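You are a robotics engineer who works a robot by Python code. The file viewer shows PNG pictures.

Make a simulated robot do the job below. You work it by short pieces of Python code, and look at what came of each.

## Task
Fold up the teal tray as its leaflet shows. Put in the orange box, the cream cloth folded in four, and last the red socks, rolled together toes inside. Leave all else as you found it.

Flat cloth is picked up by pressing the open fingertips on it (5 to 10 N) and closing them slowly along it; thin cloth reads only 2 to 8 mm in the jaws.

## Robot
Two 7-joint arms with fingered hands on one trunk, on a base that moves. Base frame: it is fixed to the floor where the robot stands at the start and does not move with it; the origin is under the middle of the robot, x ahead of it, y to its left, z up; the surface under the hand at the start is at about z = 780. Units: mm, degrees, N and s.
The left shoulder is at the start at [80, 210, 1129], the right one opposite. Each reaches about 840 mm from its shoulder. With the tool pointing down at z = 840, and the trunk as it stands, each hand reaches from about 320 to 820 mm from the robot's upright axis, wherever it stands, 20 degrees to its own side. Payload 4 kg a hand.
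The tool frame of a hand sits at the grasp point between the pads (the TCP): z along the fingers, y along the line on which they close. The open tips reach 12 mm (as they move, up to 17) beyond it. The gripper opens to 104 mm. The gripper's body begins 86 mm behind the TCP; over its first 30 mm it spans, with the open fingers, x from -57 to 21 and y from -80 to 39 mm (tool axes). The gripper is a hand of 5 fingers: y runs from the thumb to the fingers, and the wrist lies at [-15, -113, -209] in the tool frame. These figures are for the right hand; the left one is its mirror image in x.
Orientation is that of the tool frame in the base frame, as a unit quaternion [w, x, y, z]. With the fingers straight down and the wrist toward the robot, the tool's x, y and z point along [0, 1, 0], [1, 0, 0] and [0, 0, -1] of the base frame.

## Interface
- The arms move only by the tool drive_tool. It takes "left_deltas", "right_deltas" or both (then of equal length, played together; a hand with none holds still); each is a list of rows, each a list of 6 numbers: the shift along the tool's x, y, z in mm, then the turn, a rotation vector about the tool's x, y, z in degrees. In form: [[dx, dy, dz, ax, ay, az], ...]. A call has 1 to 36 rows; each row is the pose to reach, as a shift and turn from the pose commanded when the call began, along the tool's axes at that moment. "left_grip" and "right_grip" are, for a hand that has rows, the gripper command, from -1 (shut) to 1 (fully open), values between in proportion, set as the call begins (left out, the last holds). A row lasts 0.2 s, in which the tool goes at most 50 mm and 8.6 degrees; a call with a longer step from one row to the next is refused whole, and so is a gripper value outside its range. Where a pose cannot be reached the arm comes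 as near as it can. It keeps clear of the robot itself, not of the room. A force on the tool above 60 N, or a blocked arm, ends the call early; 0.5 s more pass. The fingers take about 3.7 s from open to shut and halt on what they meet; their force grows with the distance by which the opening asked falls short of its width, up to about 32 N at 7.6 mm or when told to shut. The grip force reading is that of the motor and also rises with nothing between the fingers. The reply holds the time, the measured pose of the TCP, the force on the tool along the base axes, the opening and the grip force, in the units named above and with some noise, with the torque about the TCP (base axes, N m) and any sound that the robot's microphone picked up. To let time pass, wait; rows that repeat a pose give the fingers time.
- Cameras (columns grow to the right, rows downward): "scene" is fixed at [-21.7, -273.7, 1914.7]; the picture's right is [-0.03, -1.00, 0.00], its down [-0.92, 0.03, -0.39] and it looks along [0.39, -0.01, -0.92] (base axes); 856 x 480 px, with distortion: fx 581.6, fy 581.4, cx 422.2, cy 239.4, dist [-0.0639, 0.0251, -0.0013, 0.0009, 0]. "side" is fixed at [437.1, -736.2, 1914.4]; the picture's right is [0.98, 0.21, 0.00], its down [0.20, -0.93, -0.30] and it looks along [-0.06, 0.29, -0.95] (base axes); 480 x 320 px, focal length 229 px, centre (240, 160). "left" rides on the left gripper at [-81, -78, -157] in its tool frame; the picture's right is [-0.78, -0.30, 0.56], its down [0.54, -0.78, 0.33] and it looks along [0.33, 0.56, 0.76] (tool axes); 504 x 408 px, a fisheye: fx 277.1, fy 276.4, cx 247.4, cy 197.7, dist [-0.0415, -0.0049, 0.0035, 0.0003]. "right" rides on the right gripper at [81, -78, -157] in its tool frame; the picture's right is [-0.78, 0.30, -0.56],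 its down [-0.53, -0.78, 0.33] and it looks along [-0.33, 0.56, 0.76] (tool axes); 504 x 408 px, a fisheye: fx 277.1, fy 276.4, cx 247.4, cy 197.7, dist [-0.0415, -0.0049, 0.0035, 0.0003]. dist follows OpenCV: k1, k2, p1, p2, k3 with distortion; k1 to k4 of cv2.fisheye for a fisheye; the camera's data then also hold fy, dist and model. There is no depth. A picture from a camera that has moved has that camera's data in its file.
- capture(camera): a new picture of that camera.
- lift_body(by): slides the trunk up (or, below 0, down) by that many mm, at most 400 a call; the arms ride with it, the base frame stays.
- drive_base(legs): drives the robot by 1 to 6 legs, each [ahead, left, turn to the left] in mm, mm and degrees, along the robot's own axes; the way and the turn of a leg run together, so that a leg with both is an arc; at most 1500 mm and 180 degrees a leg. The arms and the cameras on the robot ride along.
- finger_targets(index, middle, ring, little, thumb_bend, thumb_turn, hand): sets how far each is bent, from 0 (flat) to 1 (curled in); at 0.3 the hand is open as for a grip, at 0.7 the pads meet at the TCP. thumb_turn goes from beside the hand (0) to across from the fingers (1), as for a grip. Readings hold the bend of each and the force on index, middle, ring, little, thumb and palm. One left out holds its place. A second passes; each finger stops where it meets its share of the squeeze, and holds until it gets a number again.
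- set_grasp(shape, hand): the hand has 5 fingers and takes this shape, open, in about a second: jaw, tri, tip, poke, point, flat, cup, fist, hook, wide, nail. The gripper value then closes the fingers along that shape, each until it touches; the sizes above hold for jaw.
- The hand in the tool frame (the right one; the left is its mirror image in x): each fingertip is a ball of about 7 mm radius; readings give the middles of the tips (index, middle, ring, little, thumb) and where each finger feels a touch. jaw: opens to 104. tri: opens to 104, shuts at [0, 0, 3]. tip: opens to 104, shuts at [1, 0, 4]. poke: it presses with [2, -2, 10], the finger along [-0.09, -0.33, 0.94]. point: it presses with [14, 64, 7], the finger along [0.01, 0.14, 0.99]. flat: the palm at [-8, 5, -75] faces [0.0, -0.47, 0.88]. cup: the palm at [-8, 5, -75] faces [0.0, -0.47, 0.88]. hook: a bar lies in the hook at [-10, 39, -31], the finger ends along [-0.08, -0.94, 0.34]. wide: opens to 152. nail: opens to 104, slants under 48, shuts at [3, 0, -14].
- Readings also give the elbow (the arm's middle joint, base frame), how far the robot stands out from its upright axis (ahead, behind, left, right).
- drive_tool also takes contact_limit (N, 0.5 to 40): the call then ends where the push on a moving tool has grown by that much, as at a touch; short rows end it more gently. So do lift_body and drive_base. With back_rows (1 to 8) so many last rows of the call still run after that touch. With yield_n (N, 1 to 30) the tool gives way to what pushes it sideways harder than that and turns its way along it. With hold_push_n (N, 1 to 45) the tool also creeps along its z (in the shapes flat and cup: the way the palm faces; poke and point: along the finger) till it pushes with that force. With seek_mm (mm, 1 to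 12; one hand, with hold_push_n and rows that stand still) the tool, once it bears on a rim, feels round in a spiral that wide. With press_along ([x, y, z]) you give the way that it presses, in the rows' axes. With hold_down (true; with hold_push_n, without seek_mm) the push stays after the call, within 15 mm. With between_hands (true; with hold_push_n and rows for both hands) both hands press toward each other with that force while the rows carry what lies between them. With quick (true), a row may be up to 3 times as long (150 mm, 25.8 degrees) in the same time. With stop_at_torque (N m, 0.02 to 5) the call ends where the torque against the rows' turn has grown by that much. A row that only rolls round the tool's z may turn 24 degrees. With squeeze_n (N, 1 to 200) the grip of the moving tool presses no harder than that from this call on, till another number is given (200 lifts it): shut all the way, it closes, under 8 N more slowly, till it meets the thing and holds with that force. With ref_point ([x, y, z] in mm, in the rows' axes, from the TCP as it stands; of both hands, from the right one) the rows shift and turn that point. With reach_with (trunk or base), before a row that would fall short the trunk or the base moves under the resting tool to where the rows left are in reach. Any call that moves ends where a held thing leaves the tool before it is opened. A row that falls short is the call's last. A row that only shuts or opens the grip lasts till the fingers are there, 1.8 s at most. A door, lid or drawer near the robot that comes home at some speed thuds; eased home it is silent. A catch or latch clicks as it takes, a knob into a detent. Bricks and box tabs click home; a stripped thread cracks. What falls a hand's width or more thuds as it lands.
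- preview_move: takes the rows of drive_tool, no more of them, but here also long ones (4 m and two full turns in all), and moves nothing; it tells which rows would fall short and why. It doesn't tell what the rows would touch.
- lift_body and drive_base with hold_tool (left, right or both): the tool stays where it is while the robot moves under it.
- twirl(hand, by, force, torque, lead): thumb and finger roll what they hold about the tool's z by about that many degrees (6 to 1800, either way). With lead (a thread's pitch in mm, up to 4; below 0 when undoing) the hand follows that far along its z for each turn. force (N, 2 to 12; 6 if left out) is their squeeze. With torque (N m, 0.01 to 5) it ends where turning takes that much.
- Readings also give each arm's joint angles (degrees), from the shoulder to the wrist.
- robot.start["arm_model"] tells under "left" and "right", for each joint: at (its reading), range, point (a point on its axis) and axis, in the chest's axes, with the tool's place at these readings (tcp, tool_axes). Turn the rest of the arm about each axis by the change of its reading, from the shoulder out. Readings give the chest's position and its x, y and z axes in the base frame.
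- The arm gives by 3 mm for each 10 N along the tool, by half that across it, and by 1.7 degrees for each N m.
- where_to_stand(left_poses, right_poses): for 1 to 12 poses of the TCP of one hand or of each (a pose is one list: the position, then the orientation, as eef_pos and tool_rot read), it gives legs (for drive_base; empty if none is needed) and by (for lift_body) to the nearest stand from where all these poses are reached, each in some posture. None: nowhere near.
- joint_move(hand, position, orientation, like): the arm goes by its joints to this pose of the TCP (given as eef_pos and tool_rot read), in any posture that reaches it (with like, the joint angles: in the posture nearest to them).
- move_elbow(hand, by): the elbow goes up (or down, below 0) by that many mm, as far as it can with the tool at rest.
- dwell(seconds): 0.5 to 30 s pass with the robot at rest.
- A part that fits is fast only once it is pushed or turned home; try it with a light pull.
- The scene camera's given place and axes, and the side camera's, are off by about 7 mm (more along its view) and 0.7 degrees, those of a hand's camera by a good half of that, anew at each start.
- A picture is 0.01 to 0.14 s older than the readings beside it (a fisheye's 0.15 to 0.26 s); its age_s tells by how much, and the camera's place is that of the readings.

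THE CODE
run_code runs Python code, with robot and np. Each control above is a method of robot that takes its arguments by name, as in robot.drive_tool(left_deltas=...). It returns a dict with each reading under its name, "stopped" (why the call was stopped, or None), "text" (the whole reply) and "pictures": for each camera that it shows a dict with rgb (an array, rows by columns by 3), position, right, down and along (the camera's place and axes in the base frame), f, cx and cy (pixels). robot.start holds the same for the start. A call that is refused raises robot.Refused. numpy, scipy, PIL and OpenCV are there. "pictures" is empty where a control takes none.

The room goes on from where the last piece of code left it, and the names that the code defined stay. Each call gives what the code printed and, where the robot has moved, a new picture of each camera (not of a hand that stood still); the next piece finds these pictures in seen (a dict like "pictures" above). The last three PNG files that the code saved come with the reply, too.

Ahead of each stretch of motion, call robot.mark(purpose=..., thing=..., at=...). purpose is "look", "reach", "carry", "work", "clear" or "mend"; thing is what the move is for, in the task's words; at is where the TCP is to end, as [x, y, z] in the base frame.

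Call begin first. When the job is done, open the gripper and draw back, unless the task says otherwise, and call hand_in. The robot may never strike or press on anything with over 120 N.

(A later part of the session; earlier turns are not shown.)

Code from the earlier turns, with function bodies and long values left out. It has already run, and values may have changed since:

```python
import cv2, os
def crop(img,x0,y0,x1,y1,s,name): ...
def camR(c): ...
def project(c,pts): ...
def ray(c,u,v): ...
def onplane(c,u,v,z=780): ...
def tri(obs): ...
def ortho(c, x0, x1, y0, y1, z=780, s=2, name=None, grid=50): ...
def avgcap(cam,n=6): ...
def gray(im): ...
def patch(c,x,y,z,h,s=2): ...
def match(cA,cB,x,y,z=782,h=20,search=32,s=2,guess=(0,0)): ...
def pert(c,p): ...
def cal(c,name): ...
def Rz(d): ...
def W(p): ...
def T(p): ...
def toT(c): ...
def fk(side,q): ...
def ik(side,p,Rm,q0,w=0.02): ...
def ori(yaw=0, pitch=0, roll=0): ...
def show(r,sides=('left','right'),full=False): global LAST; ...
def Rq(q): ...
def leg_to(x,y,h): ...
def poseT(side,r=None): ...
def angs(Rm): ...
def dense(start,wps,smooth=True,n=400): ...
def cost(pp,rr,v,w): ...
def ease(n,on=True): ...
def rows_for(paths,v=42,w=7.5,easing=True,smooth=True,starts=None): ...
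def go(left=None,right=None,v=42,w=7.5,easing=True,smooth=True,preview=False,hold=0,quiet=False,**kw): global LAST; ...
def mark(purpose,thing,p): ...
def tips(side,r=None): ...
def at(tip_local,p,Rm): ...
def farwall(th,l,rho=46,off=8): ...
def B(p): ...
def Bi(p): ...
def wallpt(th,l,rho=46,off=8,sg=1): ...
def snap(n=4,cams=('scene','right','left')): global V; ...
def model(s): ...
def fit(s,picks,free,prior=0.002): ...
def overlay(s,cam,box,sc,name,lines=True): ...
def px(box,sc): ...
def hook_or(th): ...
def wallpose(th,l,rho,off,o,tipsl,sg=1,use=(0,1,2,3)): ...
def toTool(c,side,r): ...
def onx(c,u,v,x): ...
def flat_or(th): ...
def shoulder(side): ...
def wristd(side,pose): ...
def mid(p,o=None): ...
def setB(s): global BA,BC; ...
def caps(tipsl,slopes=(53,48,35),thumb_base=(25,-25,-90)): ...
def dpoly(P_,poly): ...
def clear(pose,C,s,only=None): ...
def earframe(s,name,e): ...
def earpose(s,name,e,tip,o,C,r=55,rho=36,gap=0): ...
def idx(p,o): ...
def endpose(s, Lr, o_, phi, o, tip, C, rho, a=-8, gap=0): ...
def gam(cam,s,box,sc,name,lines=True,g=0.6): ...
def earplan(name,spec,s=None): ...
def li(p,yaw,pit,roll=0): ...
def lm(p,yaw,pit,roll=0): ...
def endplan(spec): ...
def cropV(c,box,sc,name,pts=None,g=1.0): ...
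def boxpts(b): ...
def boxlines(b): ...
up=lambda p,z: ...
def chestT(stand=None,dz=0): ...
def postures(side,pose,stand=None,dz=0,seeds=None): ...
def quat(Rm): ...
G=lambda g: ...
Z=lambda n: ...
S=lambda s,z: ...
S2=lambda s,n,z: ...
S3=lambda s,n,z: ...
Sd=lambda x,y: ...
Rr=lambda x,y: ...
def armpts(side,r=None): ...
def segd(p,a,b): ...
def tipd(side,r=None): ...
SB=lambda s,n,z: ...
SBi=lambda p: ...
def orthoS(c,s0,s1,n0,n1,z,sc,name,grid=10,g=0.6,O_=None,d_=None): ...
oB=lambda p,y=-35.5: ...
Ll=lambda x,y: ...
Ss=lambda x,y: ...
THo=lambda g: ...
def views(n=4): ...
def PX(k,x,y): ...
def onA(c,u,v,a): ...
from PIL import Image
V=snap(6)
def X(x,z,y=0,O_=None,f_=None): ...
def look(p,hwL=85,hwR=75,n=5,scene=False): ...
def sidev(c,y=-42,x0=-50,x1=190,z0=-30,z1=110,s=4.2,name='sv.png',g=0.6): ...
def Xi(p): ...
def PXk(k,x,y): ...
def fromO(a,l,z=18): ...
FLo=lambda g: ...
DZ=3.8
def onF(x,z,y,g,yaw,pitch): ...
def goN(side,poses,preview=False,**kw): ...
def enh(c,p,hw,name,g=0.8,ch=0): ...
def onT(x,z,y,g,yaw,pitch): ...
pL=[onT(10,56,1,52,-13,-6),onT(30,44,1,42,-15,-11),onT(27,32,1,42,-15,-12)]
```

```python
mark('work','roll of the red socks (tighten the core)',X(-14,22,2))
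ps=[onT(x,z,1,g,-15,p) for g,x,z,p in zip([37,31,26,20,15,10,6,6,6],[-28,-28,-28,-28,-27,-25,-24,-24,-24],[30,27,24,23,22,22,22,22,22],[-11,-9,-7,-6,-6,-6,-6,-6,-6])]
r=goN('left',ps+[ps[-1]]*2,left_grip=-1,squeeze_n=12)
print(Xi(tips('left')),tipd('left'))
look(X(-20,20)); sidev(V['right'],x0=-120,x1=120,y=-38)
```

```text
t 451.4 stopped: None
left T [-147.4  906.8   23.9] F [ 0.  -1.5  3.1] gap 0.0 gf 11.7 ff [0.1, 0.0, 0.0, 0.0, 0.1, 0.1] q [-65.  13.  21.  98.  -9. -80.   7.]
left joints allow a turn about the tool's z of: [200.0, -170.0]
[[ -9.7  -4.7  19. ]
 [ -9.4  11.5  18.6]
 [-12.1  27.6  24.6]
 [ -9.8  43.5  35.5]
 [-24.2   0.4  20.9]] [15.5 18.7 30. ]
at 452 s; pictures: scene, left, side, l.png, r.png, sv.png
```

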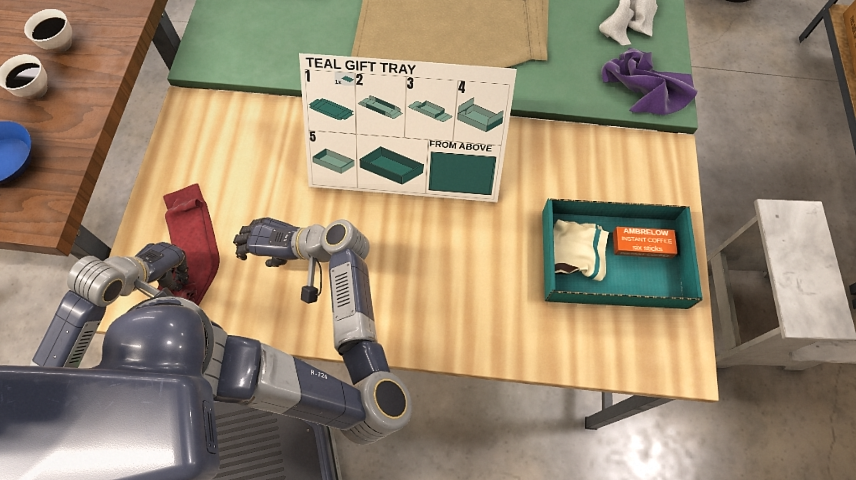

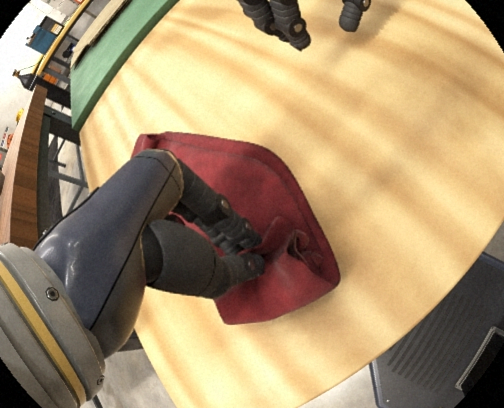

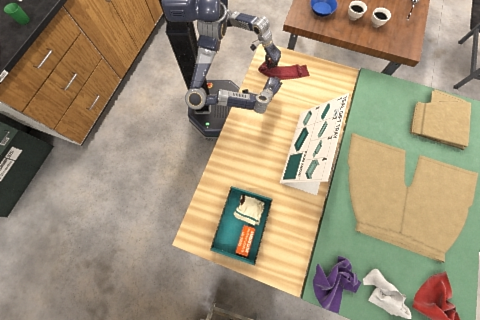

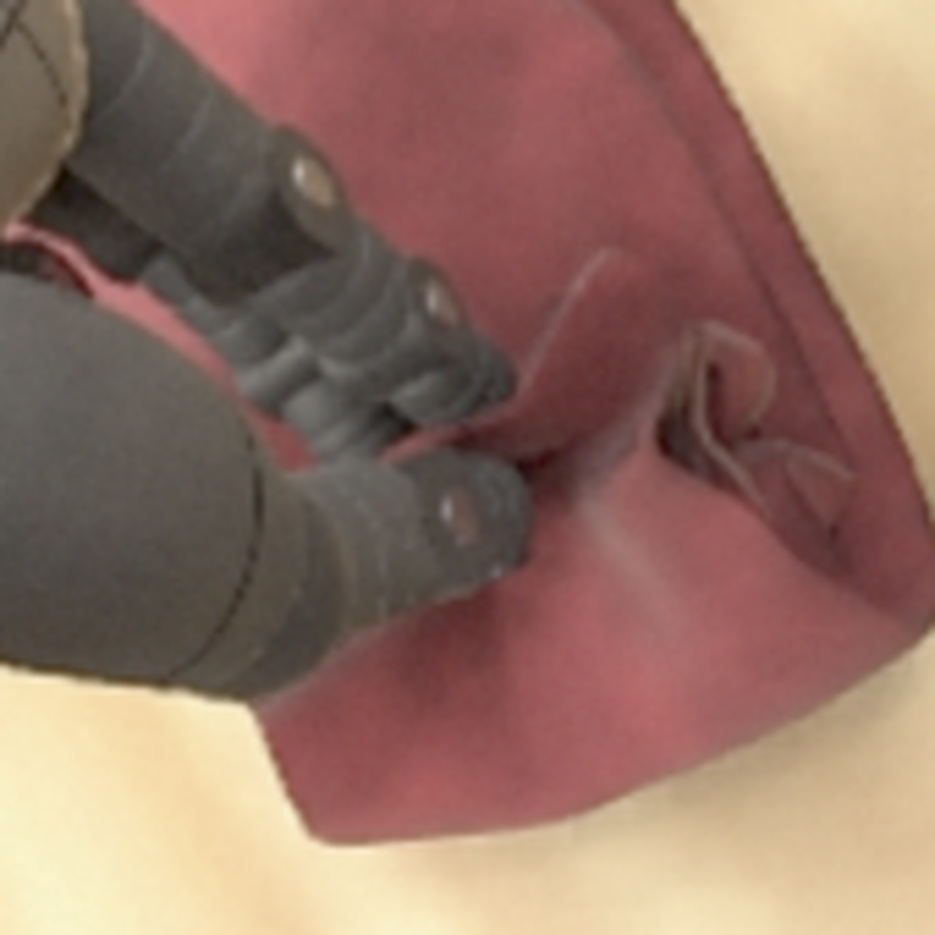

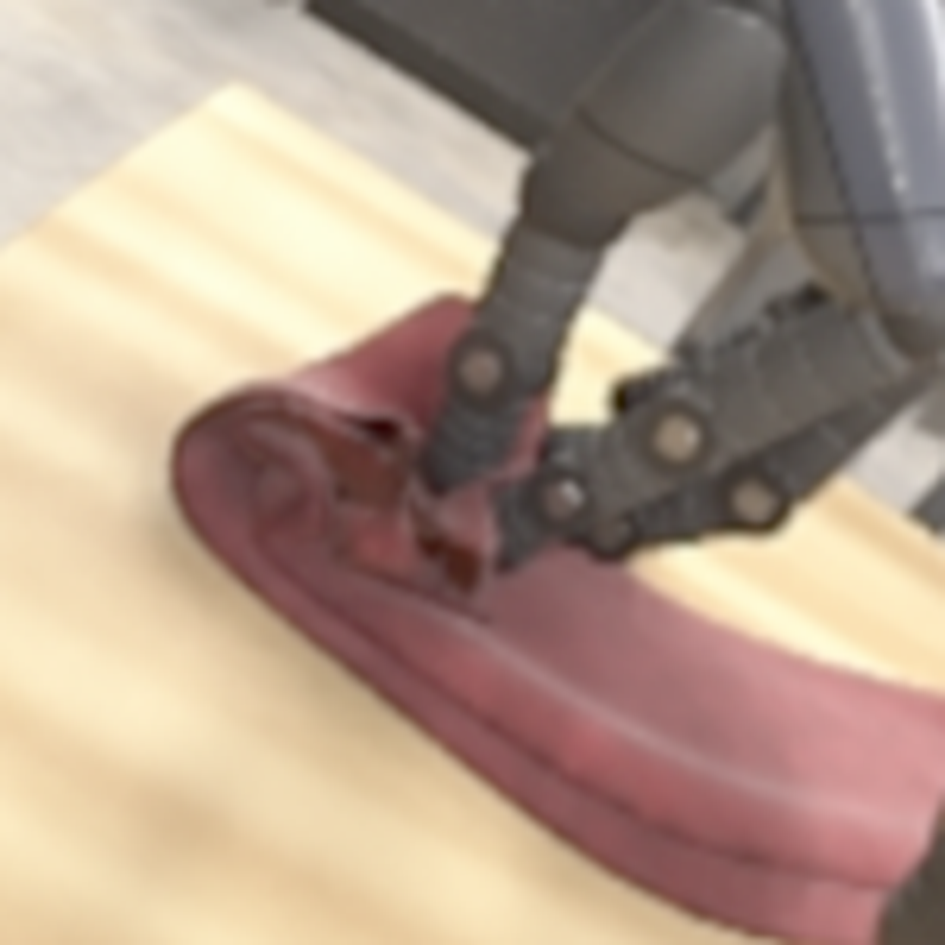

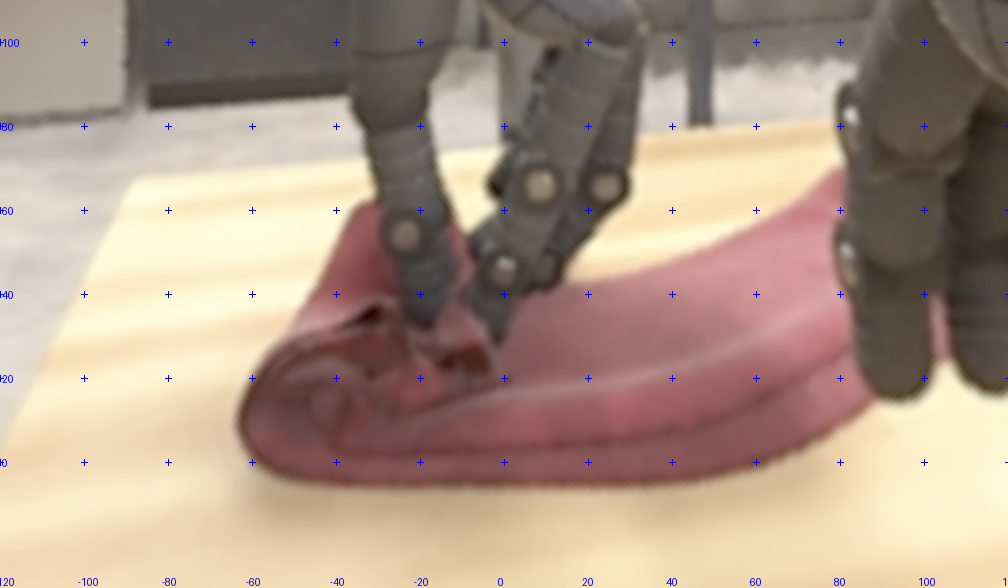

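```python
mark('work','roll of the red socks (tuck the toes in)',X(-42,30,2))
r=go(left=[(X(-18,35,1),ori(-15,-14)),(X(-32,36,1),ori(-15,-26)),(X(-42,32,1),ori(-15,-32))],v=7,w=5)
print(Xi(tips('left')),tipd('left'))
look(X(-40,20)); sidev(V['right'],x0=-120,x1=120,y=-46)
```

```text
t 453.2 stopped: None
left T [-175.8  914.2   28.3] F [ 0.5 -3.2  4.2] gap 0.0 gf 12.3 ff [0.0, 0.0, 0.0, 0.0, 0.0, 0.0] q [ -61.   29.   24.   84.  -12. -105.    1.]
left joints allow a turn about the tool's z of: [120.0, -100.0]
[[-40.3  -4.8  23. ]
 [-42.3  11.4  22.4]
 [-41.1  27.4  28.7]
 [-35.   43.   37.8]
 [-53.6   0.2  30.6]] [16.1 17.9 30. ]
at 453 s; pictures: scene, left, side, l.png, r.png, sv.png
```

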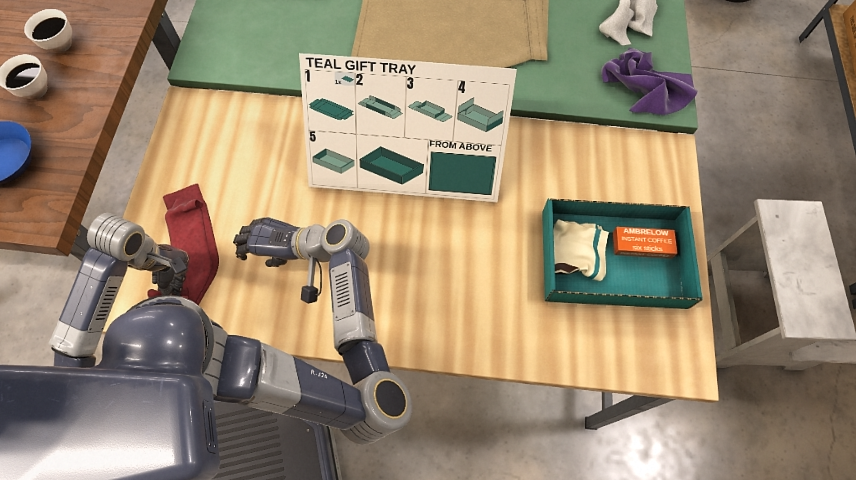

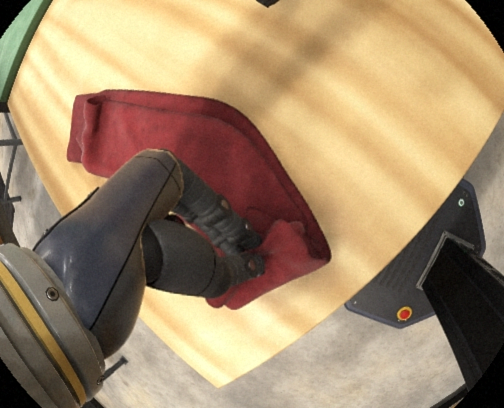

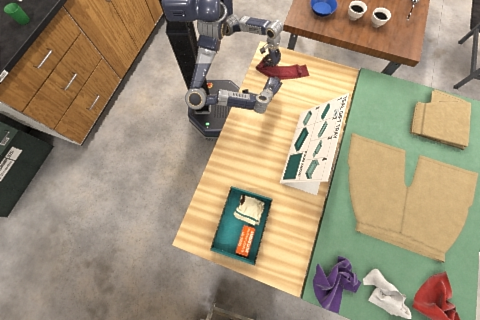

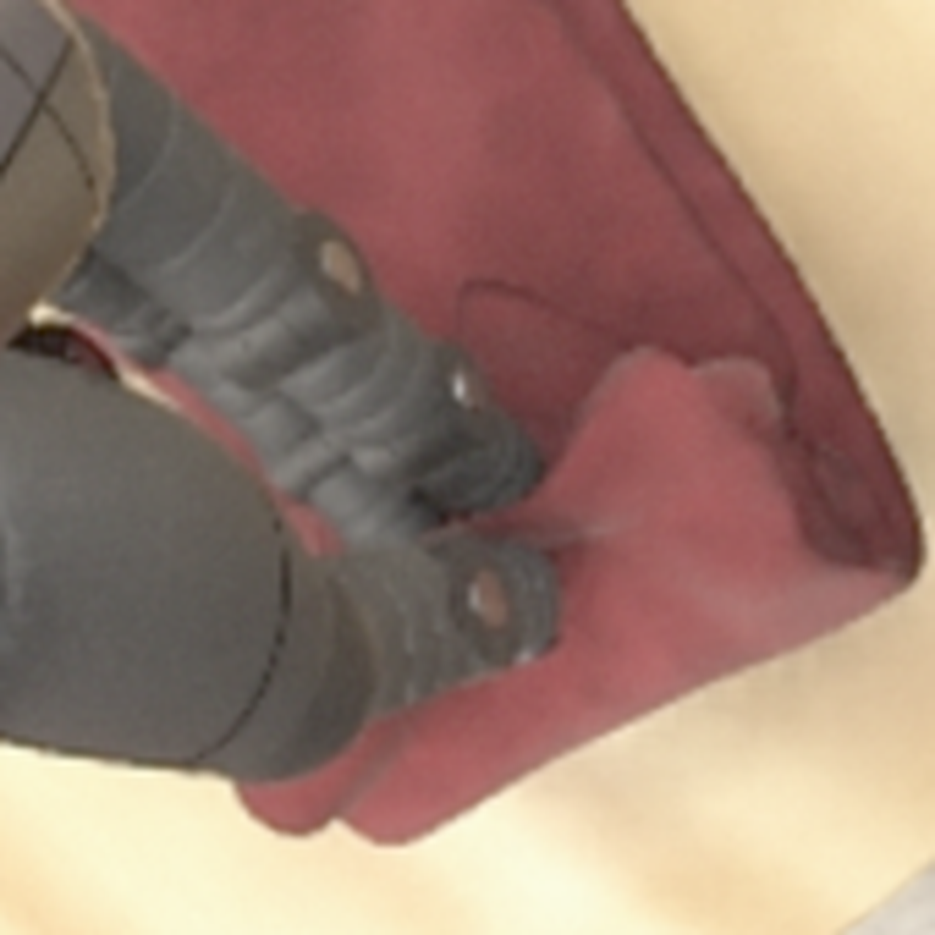

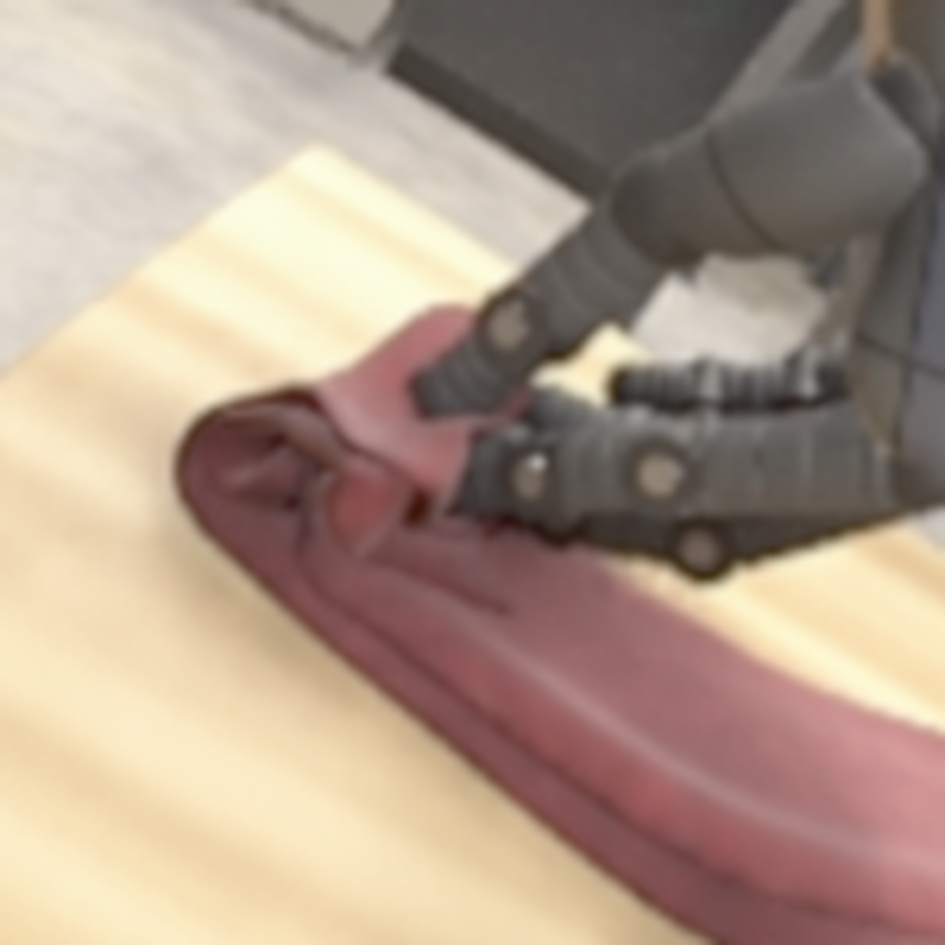

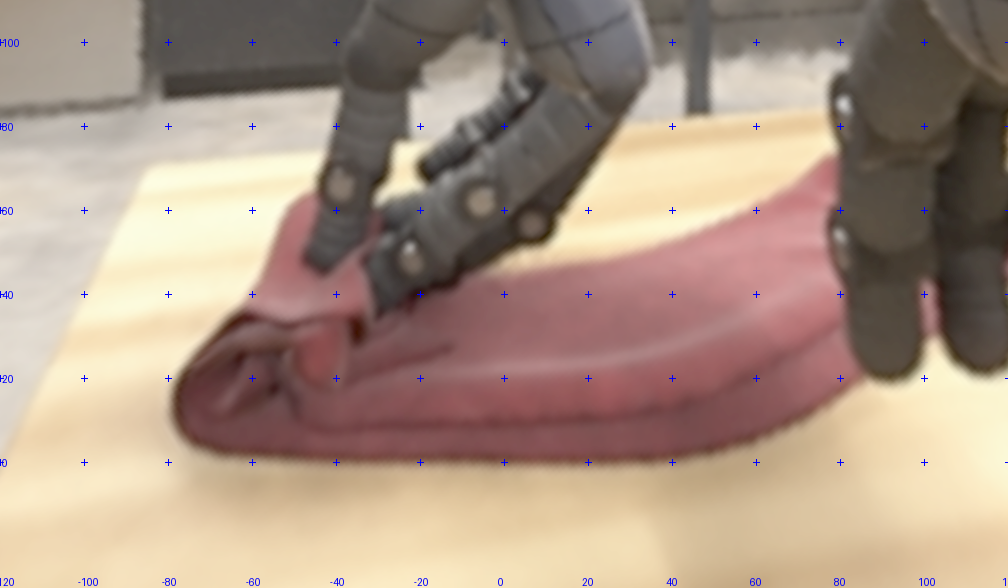

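```python
mark('work','roll of the red socks (tuck the toes in)',X(-42,58,2))
r=go(left=[(X(-43,48,1),ori(-15,-38)),(X(-44,63,1),ori(-15,-46))],v=8,w=5,squeeze_n=16)
print(Xi(tips('left')),tipd('left'))
look(X(-40,30),n=8); sidev(V['right'],x0=-120,x1=120,y=-30)
```

```text
t 454.7 stopped: None
left T [-177.2  914.6   58.9] F [ 1.3 -0.8  3.6] gap 0.0 gf 16.2 ff [0.0, 0.0, 0.0, 0.0, 0.0, 0.0] q [ -65.   43.   37.   71.  -26. -115.   -7.]
left joints allow a turn about the tool's z of: [90.0, -80.0]
[[-46.2 -11.9  55.2]
 [-46.7  10.4  53.8]
 [-42.7  27.4  58.9]
 [-34.7  43.   66.2]
 [-54.2  -2.7  64. ]] [15.  18.3 32.7]
at 455 s; pictures: scene, left, side, l.png, r.png, sv.png
```

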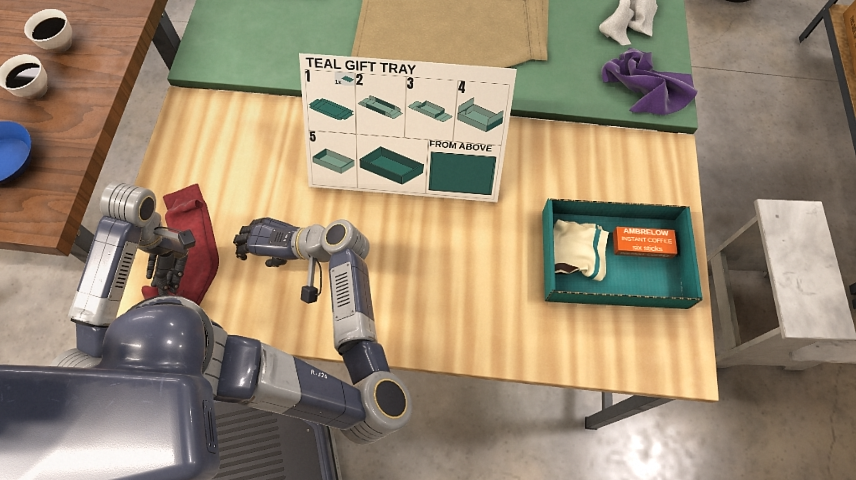

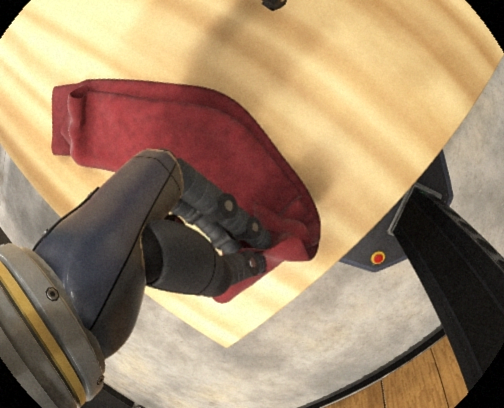

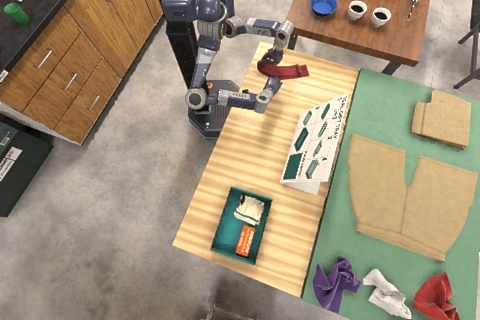

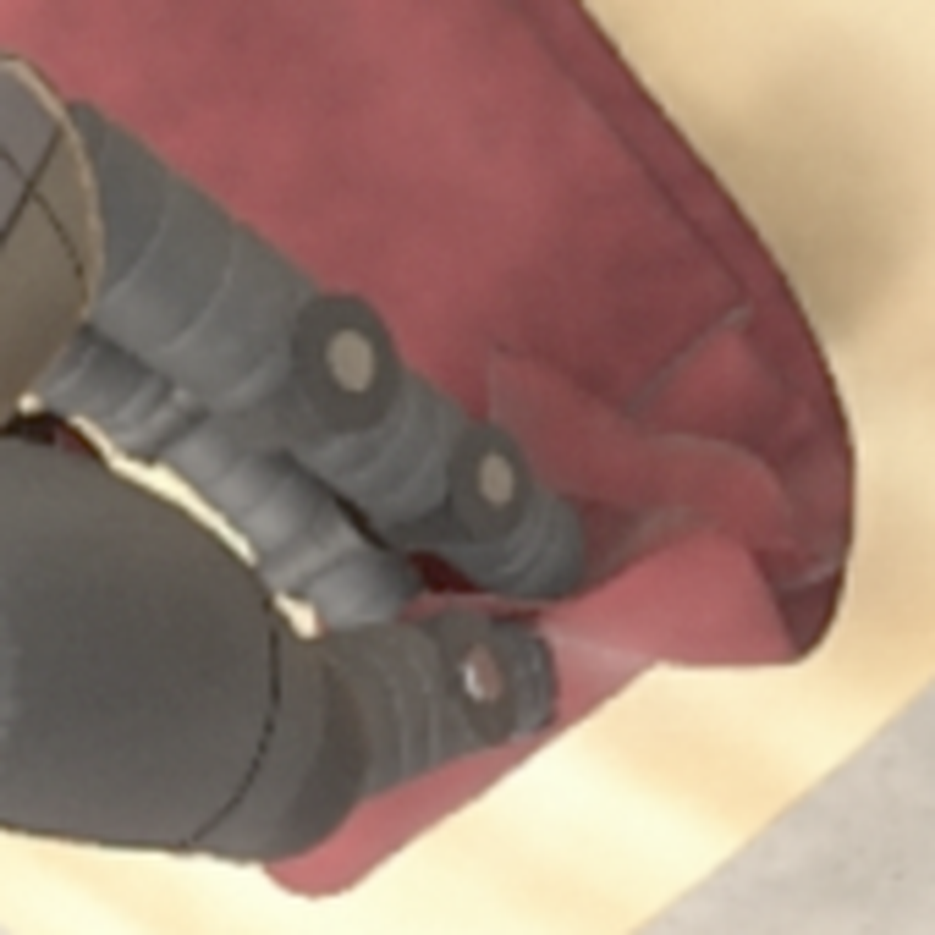

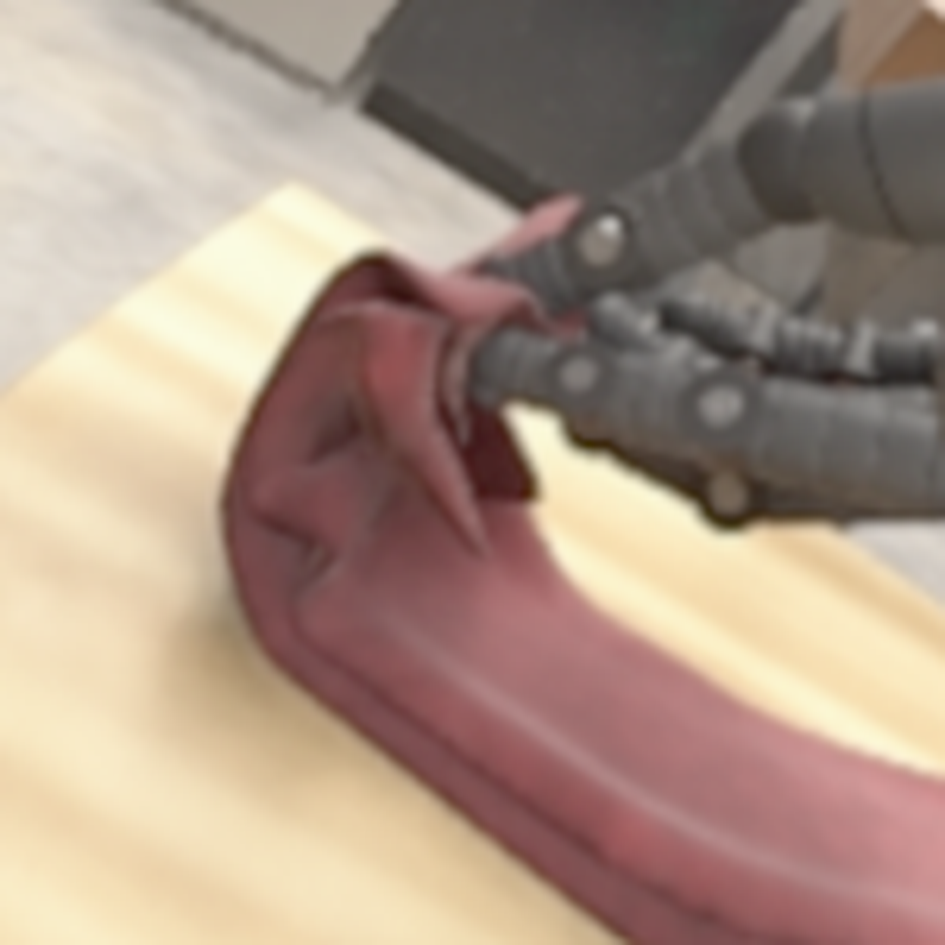

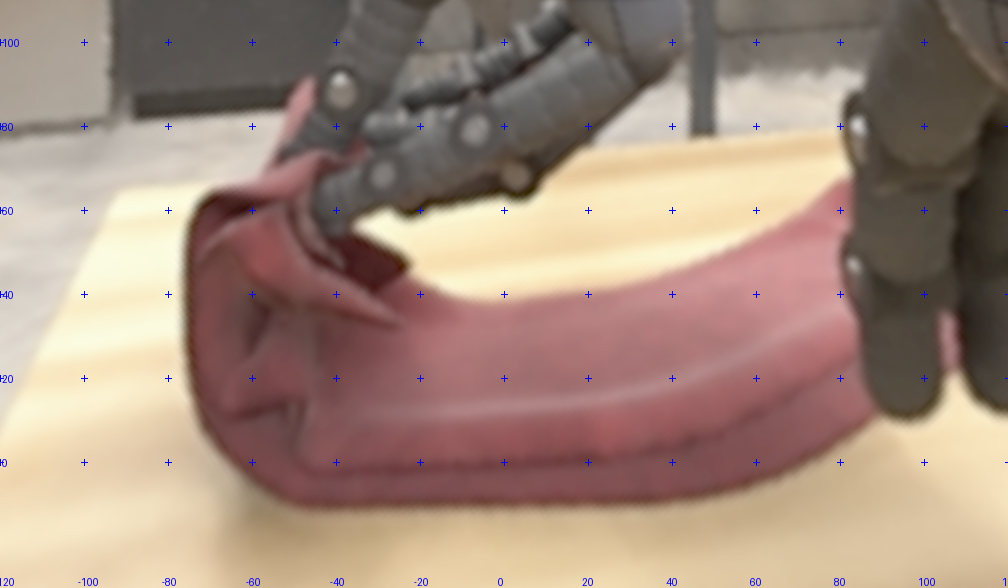

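```python
p,e=tri([PXk('left',492,343),PXk('right',487,557)]); print(Xi(p),np.round(e,1))
p,e=tri([PXk('left',690,512),PXk('right',467,443)]); print(Xi(p),np.round(e,1))
for j in robot.start['arm_model']['left']['joints'] if 'joints' in robot.start['arm_model']['left'] else []: print(j['range'])
print({k:(v if k!='joints' else None) for k,v in robot.start['arm_model']['left'].items()})
for pt in(-62,-75,-85):
    go(left=[(X(-40,64,1),ori(-15,(pt-46)/2)),(X(-36,60,1),ori(-15,pt))],preview=True,quiet=True)
```

```text
[[-27.4 -11.6  23.7]] [0.2 0.2]
[[-46.2 -27.7  48.3]] [7.9 7.9]
{'at': [-58.51, 66.28, 40.99, 91.88, -52.26, -98.11, -6.19], 'range': [[-107.0, 107.0], [-66.0, 124.0], [-147.0, 147.0], [2.0, 147.0], [-164.0, 164.0], [-115.0, 115.0], [-172.0, 172.0]], 'point': [[77.8, 212.6, 69.8], [77.9, 212.4, -0.2], [121.0, 142.1, -36.2], [207.3, -23.8, -134.0], [264.5, 2.5, -58.8], [407.4, 25.1, 85.1], [449.6, 24.8, 29.2]], 'axis': [[-0.0019, 0.0021, 1.0], [-0.8527, -0.5224, -0.0005], [-0.479, 0.7815, 0.3997], [-0.5069, -0.618, 0.6009], [-0.7005, -0.1108, -0.705], [0.0869, -0.9938, 0.0699], [-0.6024, 0.0034, 0.7982]], 'slides': [False, False, False, False, False, False, False], 'tcp': [521.0, 9.1, -124.0], 'tool_axes': [[-0.0009, 1.0, -0.005], [1.0, 0.0009, 0.0008], [0.0008, -0.005, -1.0]]}
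3 rows; every row is in reach
left fingertips at the last pose, as now bent (base frame): [[361.0, 205.0, 833.0], [369.0, 225.0, 833.0], [379.0, 240.0, 836.0], [395.0, 250.0, 841.0], [360.0, 216.0, 844.0]]
5 rows; every row is in reach
left fingertips at the last pose, as now bent (base frame): [[360.0, 205.0, 834.0], [368.0, 225.0, 834.0], [379.0, 240.0, 836.0], [396.0, 249.0, 838.0], [362.0, 215.0, 846.0]]
7 rows; left hand would fall short: row 6, 7 (row 6: joint 4 at its end (1 is at the shoulder); short by 3.0 mm and 4.0 degrees; no clear posture reaches the last pose from here; it does with the base 71.0 mm ahead and -71.0 to the left; it does with the tool turned by [-7.0, -20.0, -21.0] degrees about the base axes; with reach_with the robot looks for a place from which the rows are in reach)
left fingertips at the last pose, as now bent (base frame): [[360.0, 205.0, 835.0], [368.0, 226.0, 835.0], [379.0, 240.0, 836.0], [396.0, 249.0, 836.0], [363.0, 214.0, 847.0]]
at 455 s; pictures: scene, side
```

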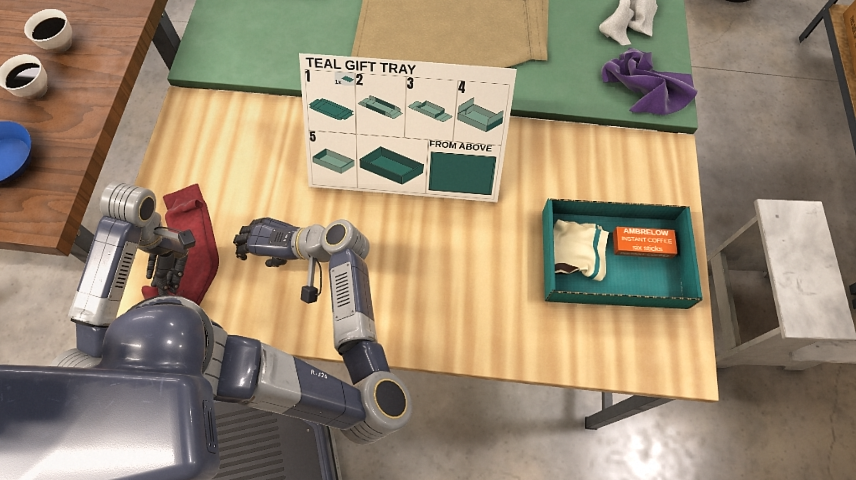

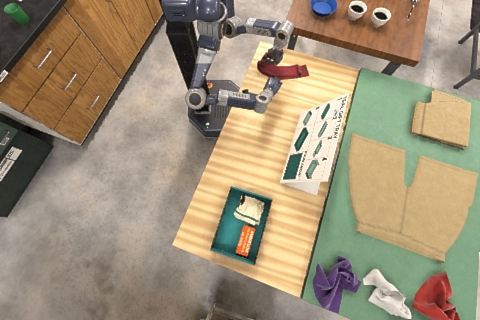

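```python
pL=[(X(-46,64,1),ori(-15,-60)),(X(-48,57,1),ori(-15,-73))]
pR=[((-75,715,52),ori(85,30))]
r=go(left=pL,right=pR,preview=True)
if 'every row' in r['text']:
    mark('work','roll of the red socks (tuck the toes in)',pL[-1][0])
    r=go(left=pL,right=pR,v=12,w=6)
    print(Xi(tips('left')),tipd('left'))
    look(X(-40,30),n=8,hwR=65); sidev(V['right'],x0=-120,x1=120,y=-15)
    print(np.round(armpts('left')))
```

```text
5 rows; every row is in reach
left fingertips at the last pose, as now bent (base frame): [[349.0, 209.0, 831.0], [357.0, 230.0, 831.0], [368.0, 245.0, 833.0], [385.0, 254.0, 836.0], [350.0, 220.0, 843.0]]
right fingertips at the last pose, as now bent (base frame): [[433.0, 29.0, 839.0], [450.0, 25.0, 839.0], [466.0, 20.0, 842.0], [479.0, 13.0, 854.0], [428.0, -16.0, 814.0]]
t 456.4 stopped: None
left T [-181.1  915.8   52.7] F [-0.1 -2.5  8.2] gap 0.0 gf 15.7 ff [0.1, 0.0, 0.0, 0.0, 0.1, 0.0] q [ -55.   62.   58.   29.  -52. -115.   -5.]
right T [-75.9 713.9  50.2] F [-1.   1.6 -0.4] gap 35.2 gf 0.0 ff [0.0, 0.1, 0.0, 0.0, 0.1, 0.0] q [ 105.   50. -101.   84.  119.  -74.  -96.]
left joints allow a turn about the tool's z of: [50.0, -40.0]
right joints allow a turn about the tool's z of: [50.0, -110.0]
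[[-51.7 -11.7  50.5]
 [-51.5  10.3  50.7]
 [-47.   27.6  52.2]
 [-36.5  43.3  55.1]
 [-54.8  -1.3  61.2]] [15.1 16.1 31.3]
[[-514. 1088.  489.]
 [-514. 1087.  419.]
 [-449. 1042.  376.]
 [-312.  926.  266.]
 [-214.  924.  261.]
 [ -17.  888.  222.]
 [ -57.  898.  165.]]
at 456 s; pictures: scene, right, left, side, l.png, r.png, sv.png
```

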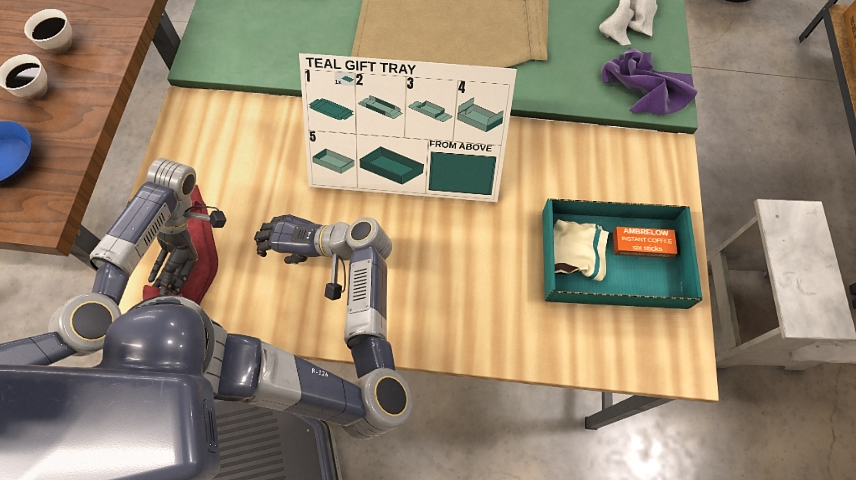

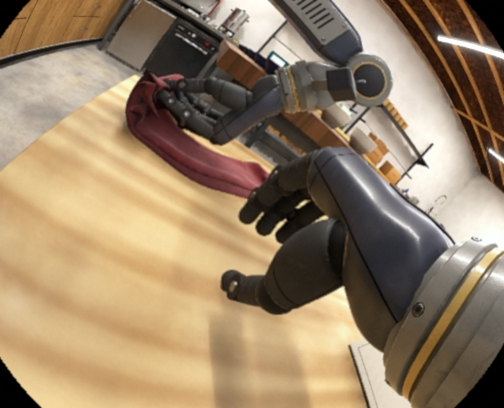

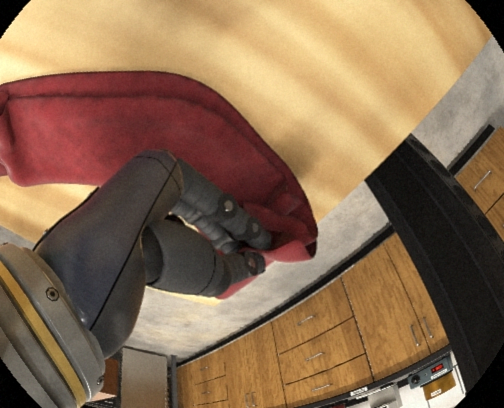

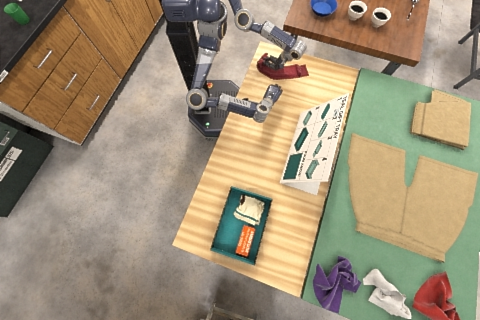

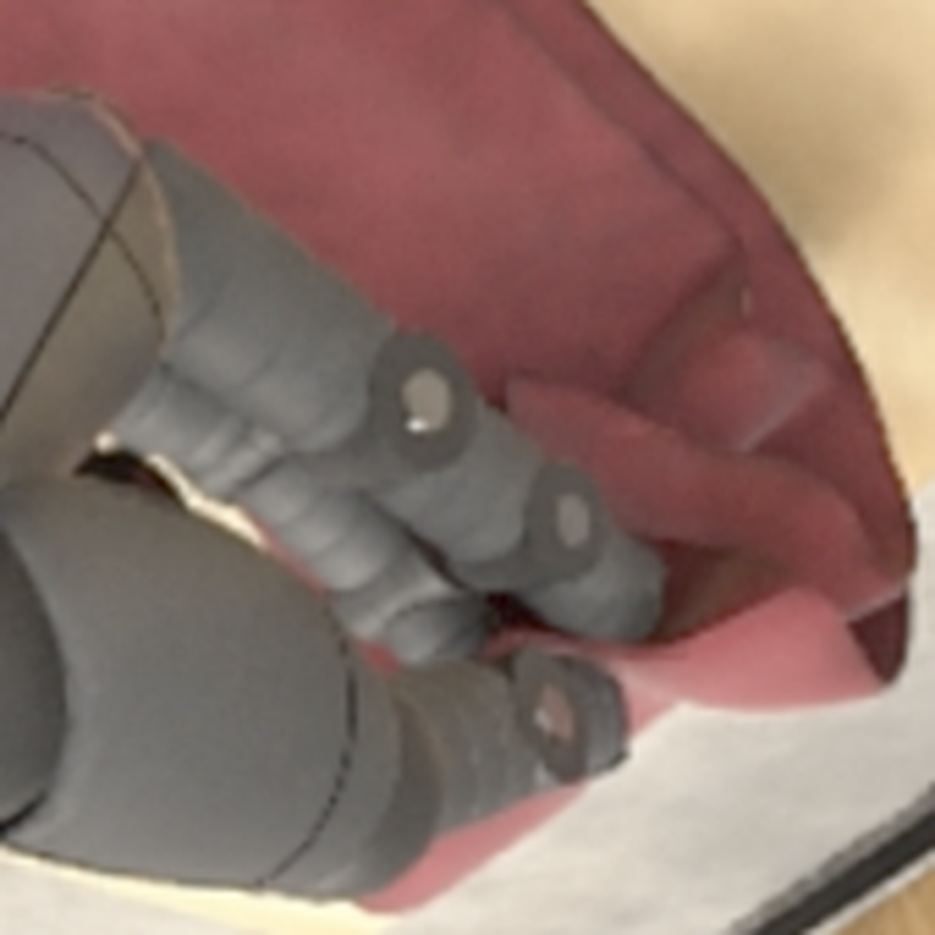

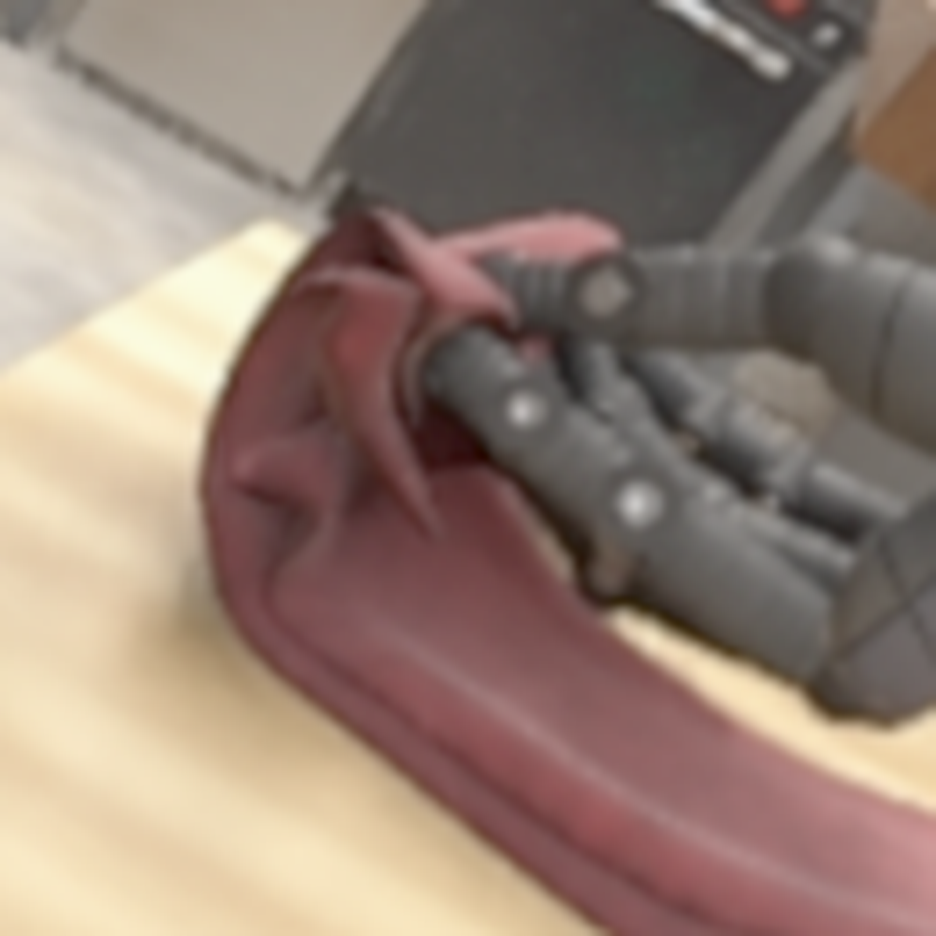

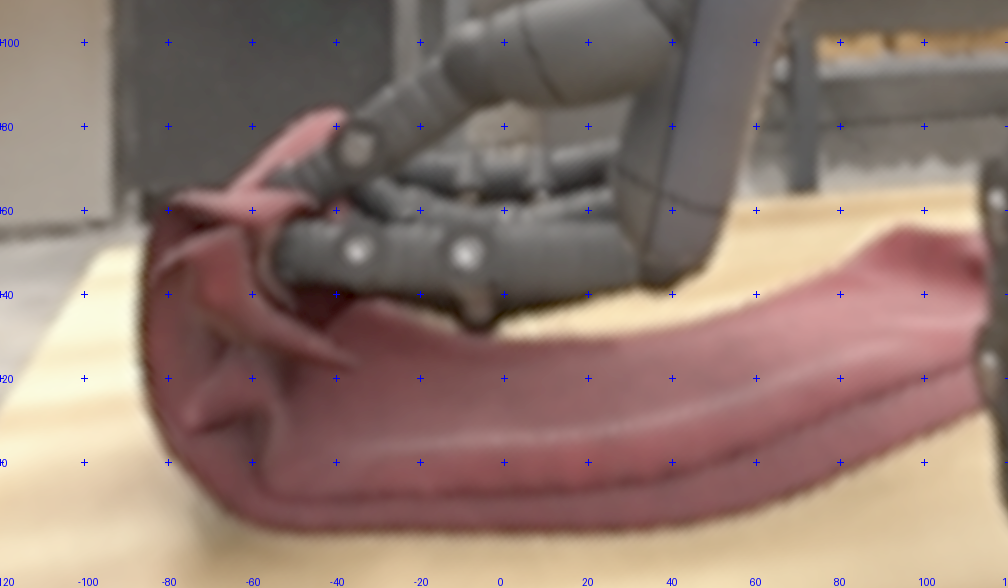

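```python
pL=[(X(-34,62,0),ori(-15,-68)),(X(-16,62,-1),ori(-14,-62))]
r=go(left=pL,preview=True)
if 'every row' in r['text']:
    mark('work','roll of the red socks (tuck the toes in)',pL[-1][0])
    r=go(left=pL,v=10,w=5)
    print(Xi(tips('left')),tipd('left'))
    look(X(-25,30),n=8,hwR=65); sidev(V['right'],x0=-120,x1=120,y=-15)
```

```text
2 rows; every row is in reach
left fingertips at the last pose, as now bent (base frame): [[379.0, 195.0, 835.0], [387.0, 215.0, 835.0], [397.0, 231.0, 838.0], [413.0, 240.0, 843.0], [378.0, 207.0, 845.0]]
t 457.8 stopped: None
left T [-150.9  905.1   57.8] F [-2.  -2.1  5.7] gap 0.0 gf 15.8 ff [0.1, 0.1, 0.1, 0.0, 0.1, 0.0] q [ -58.   62.   56.   37.  -51. -110.   -6.]
left joints allow a turn about the tool's z of: [50.0, -50.0]
[[-19.1 -14.3  54.9]
 [-19.7   7.9  54.7]
 [-15.2  25.1  57.6]
 [ -5.6  40.8  62.4]
 [-24.3  -4.   64.8]] [15.1 16.3 31.3]
at 459 s; pictures: scene, left, side, l.png, r.png, sv.png
```

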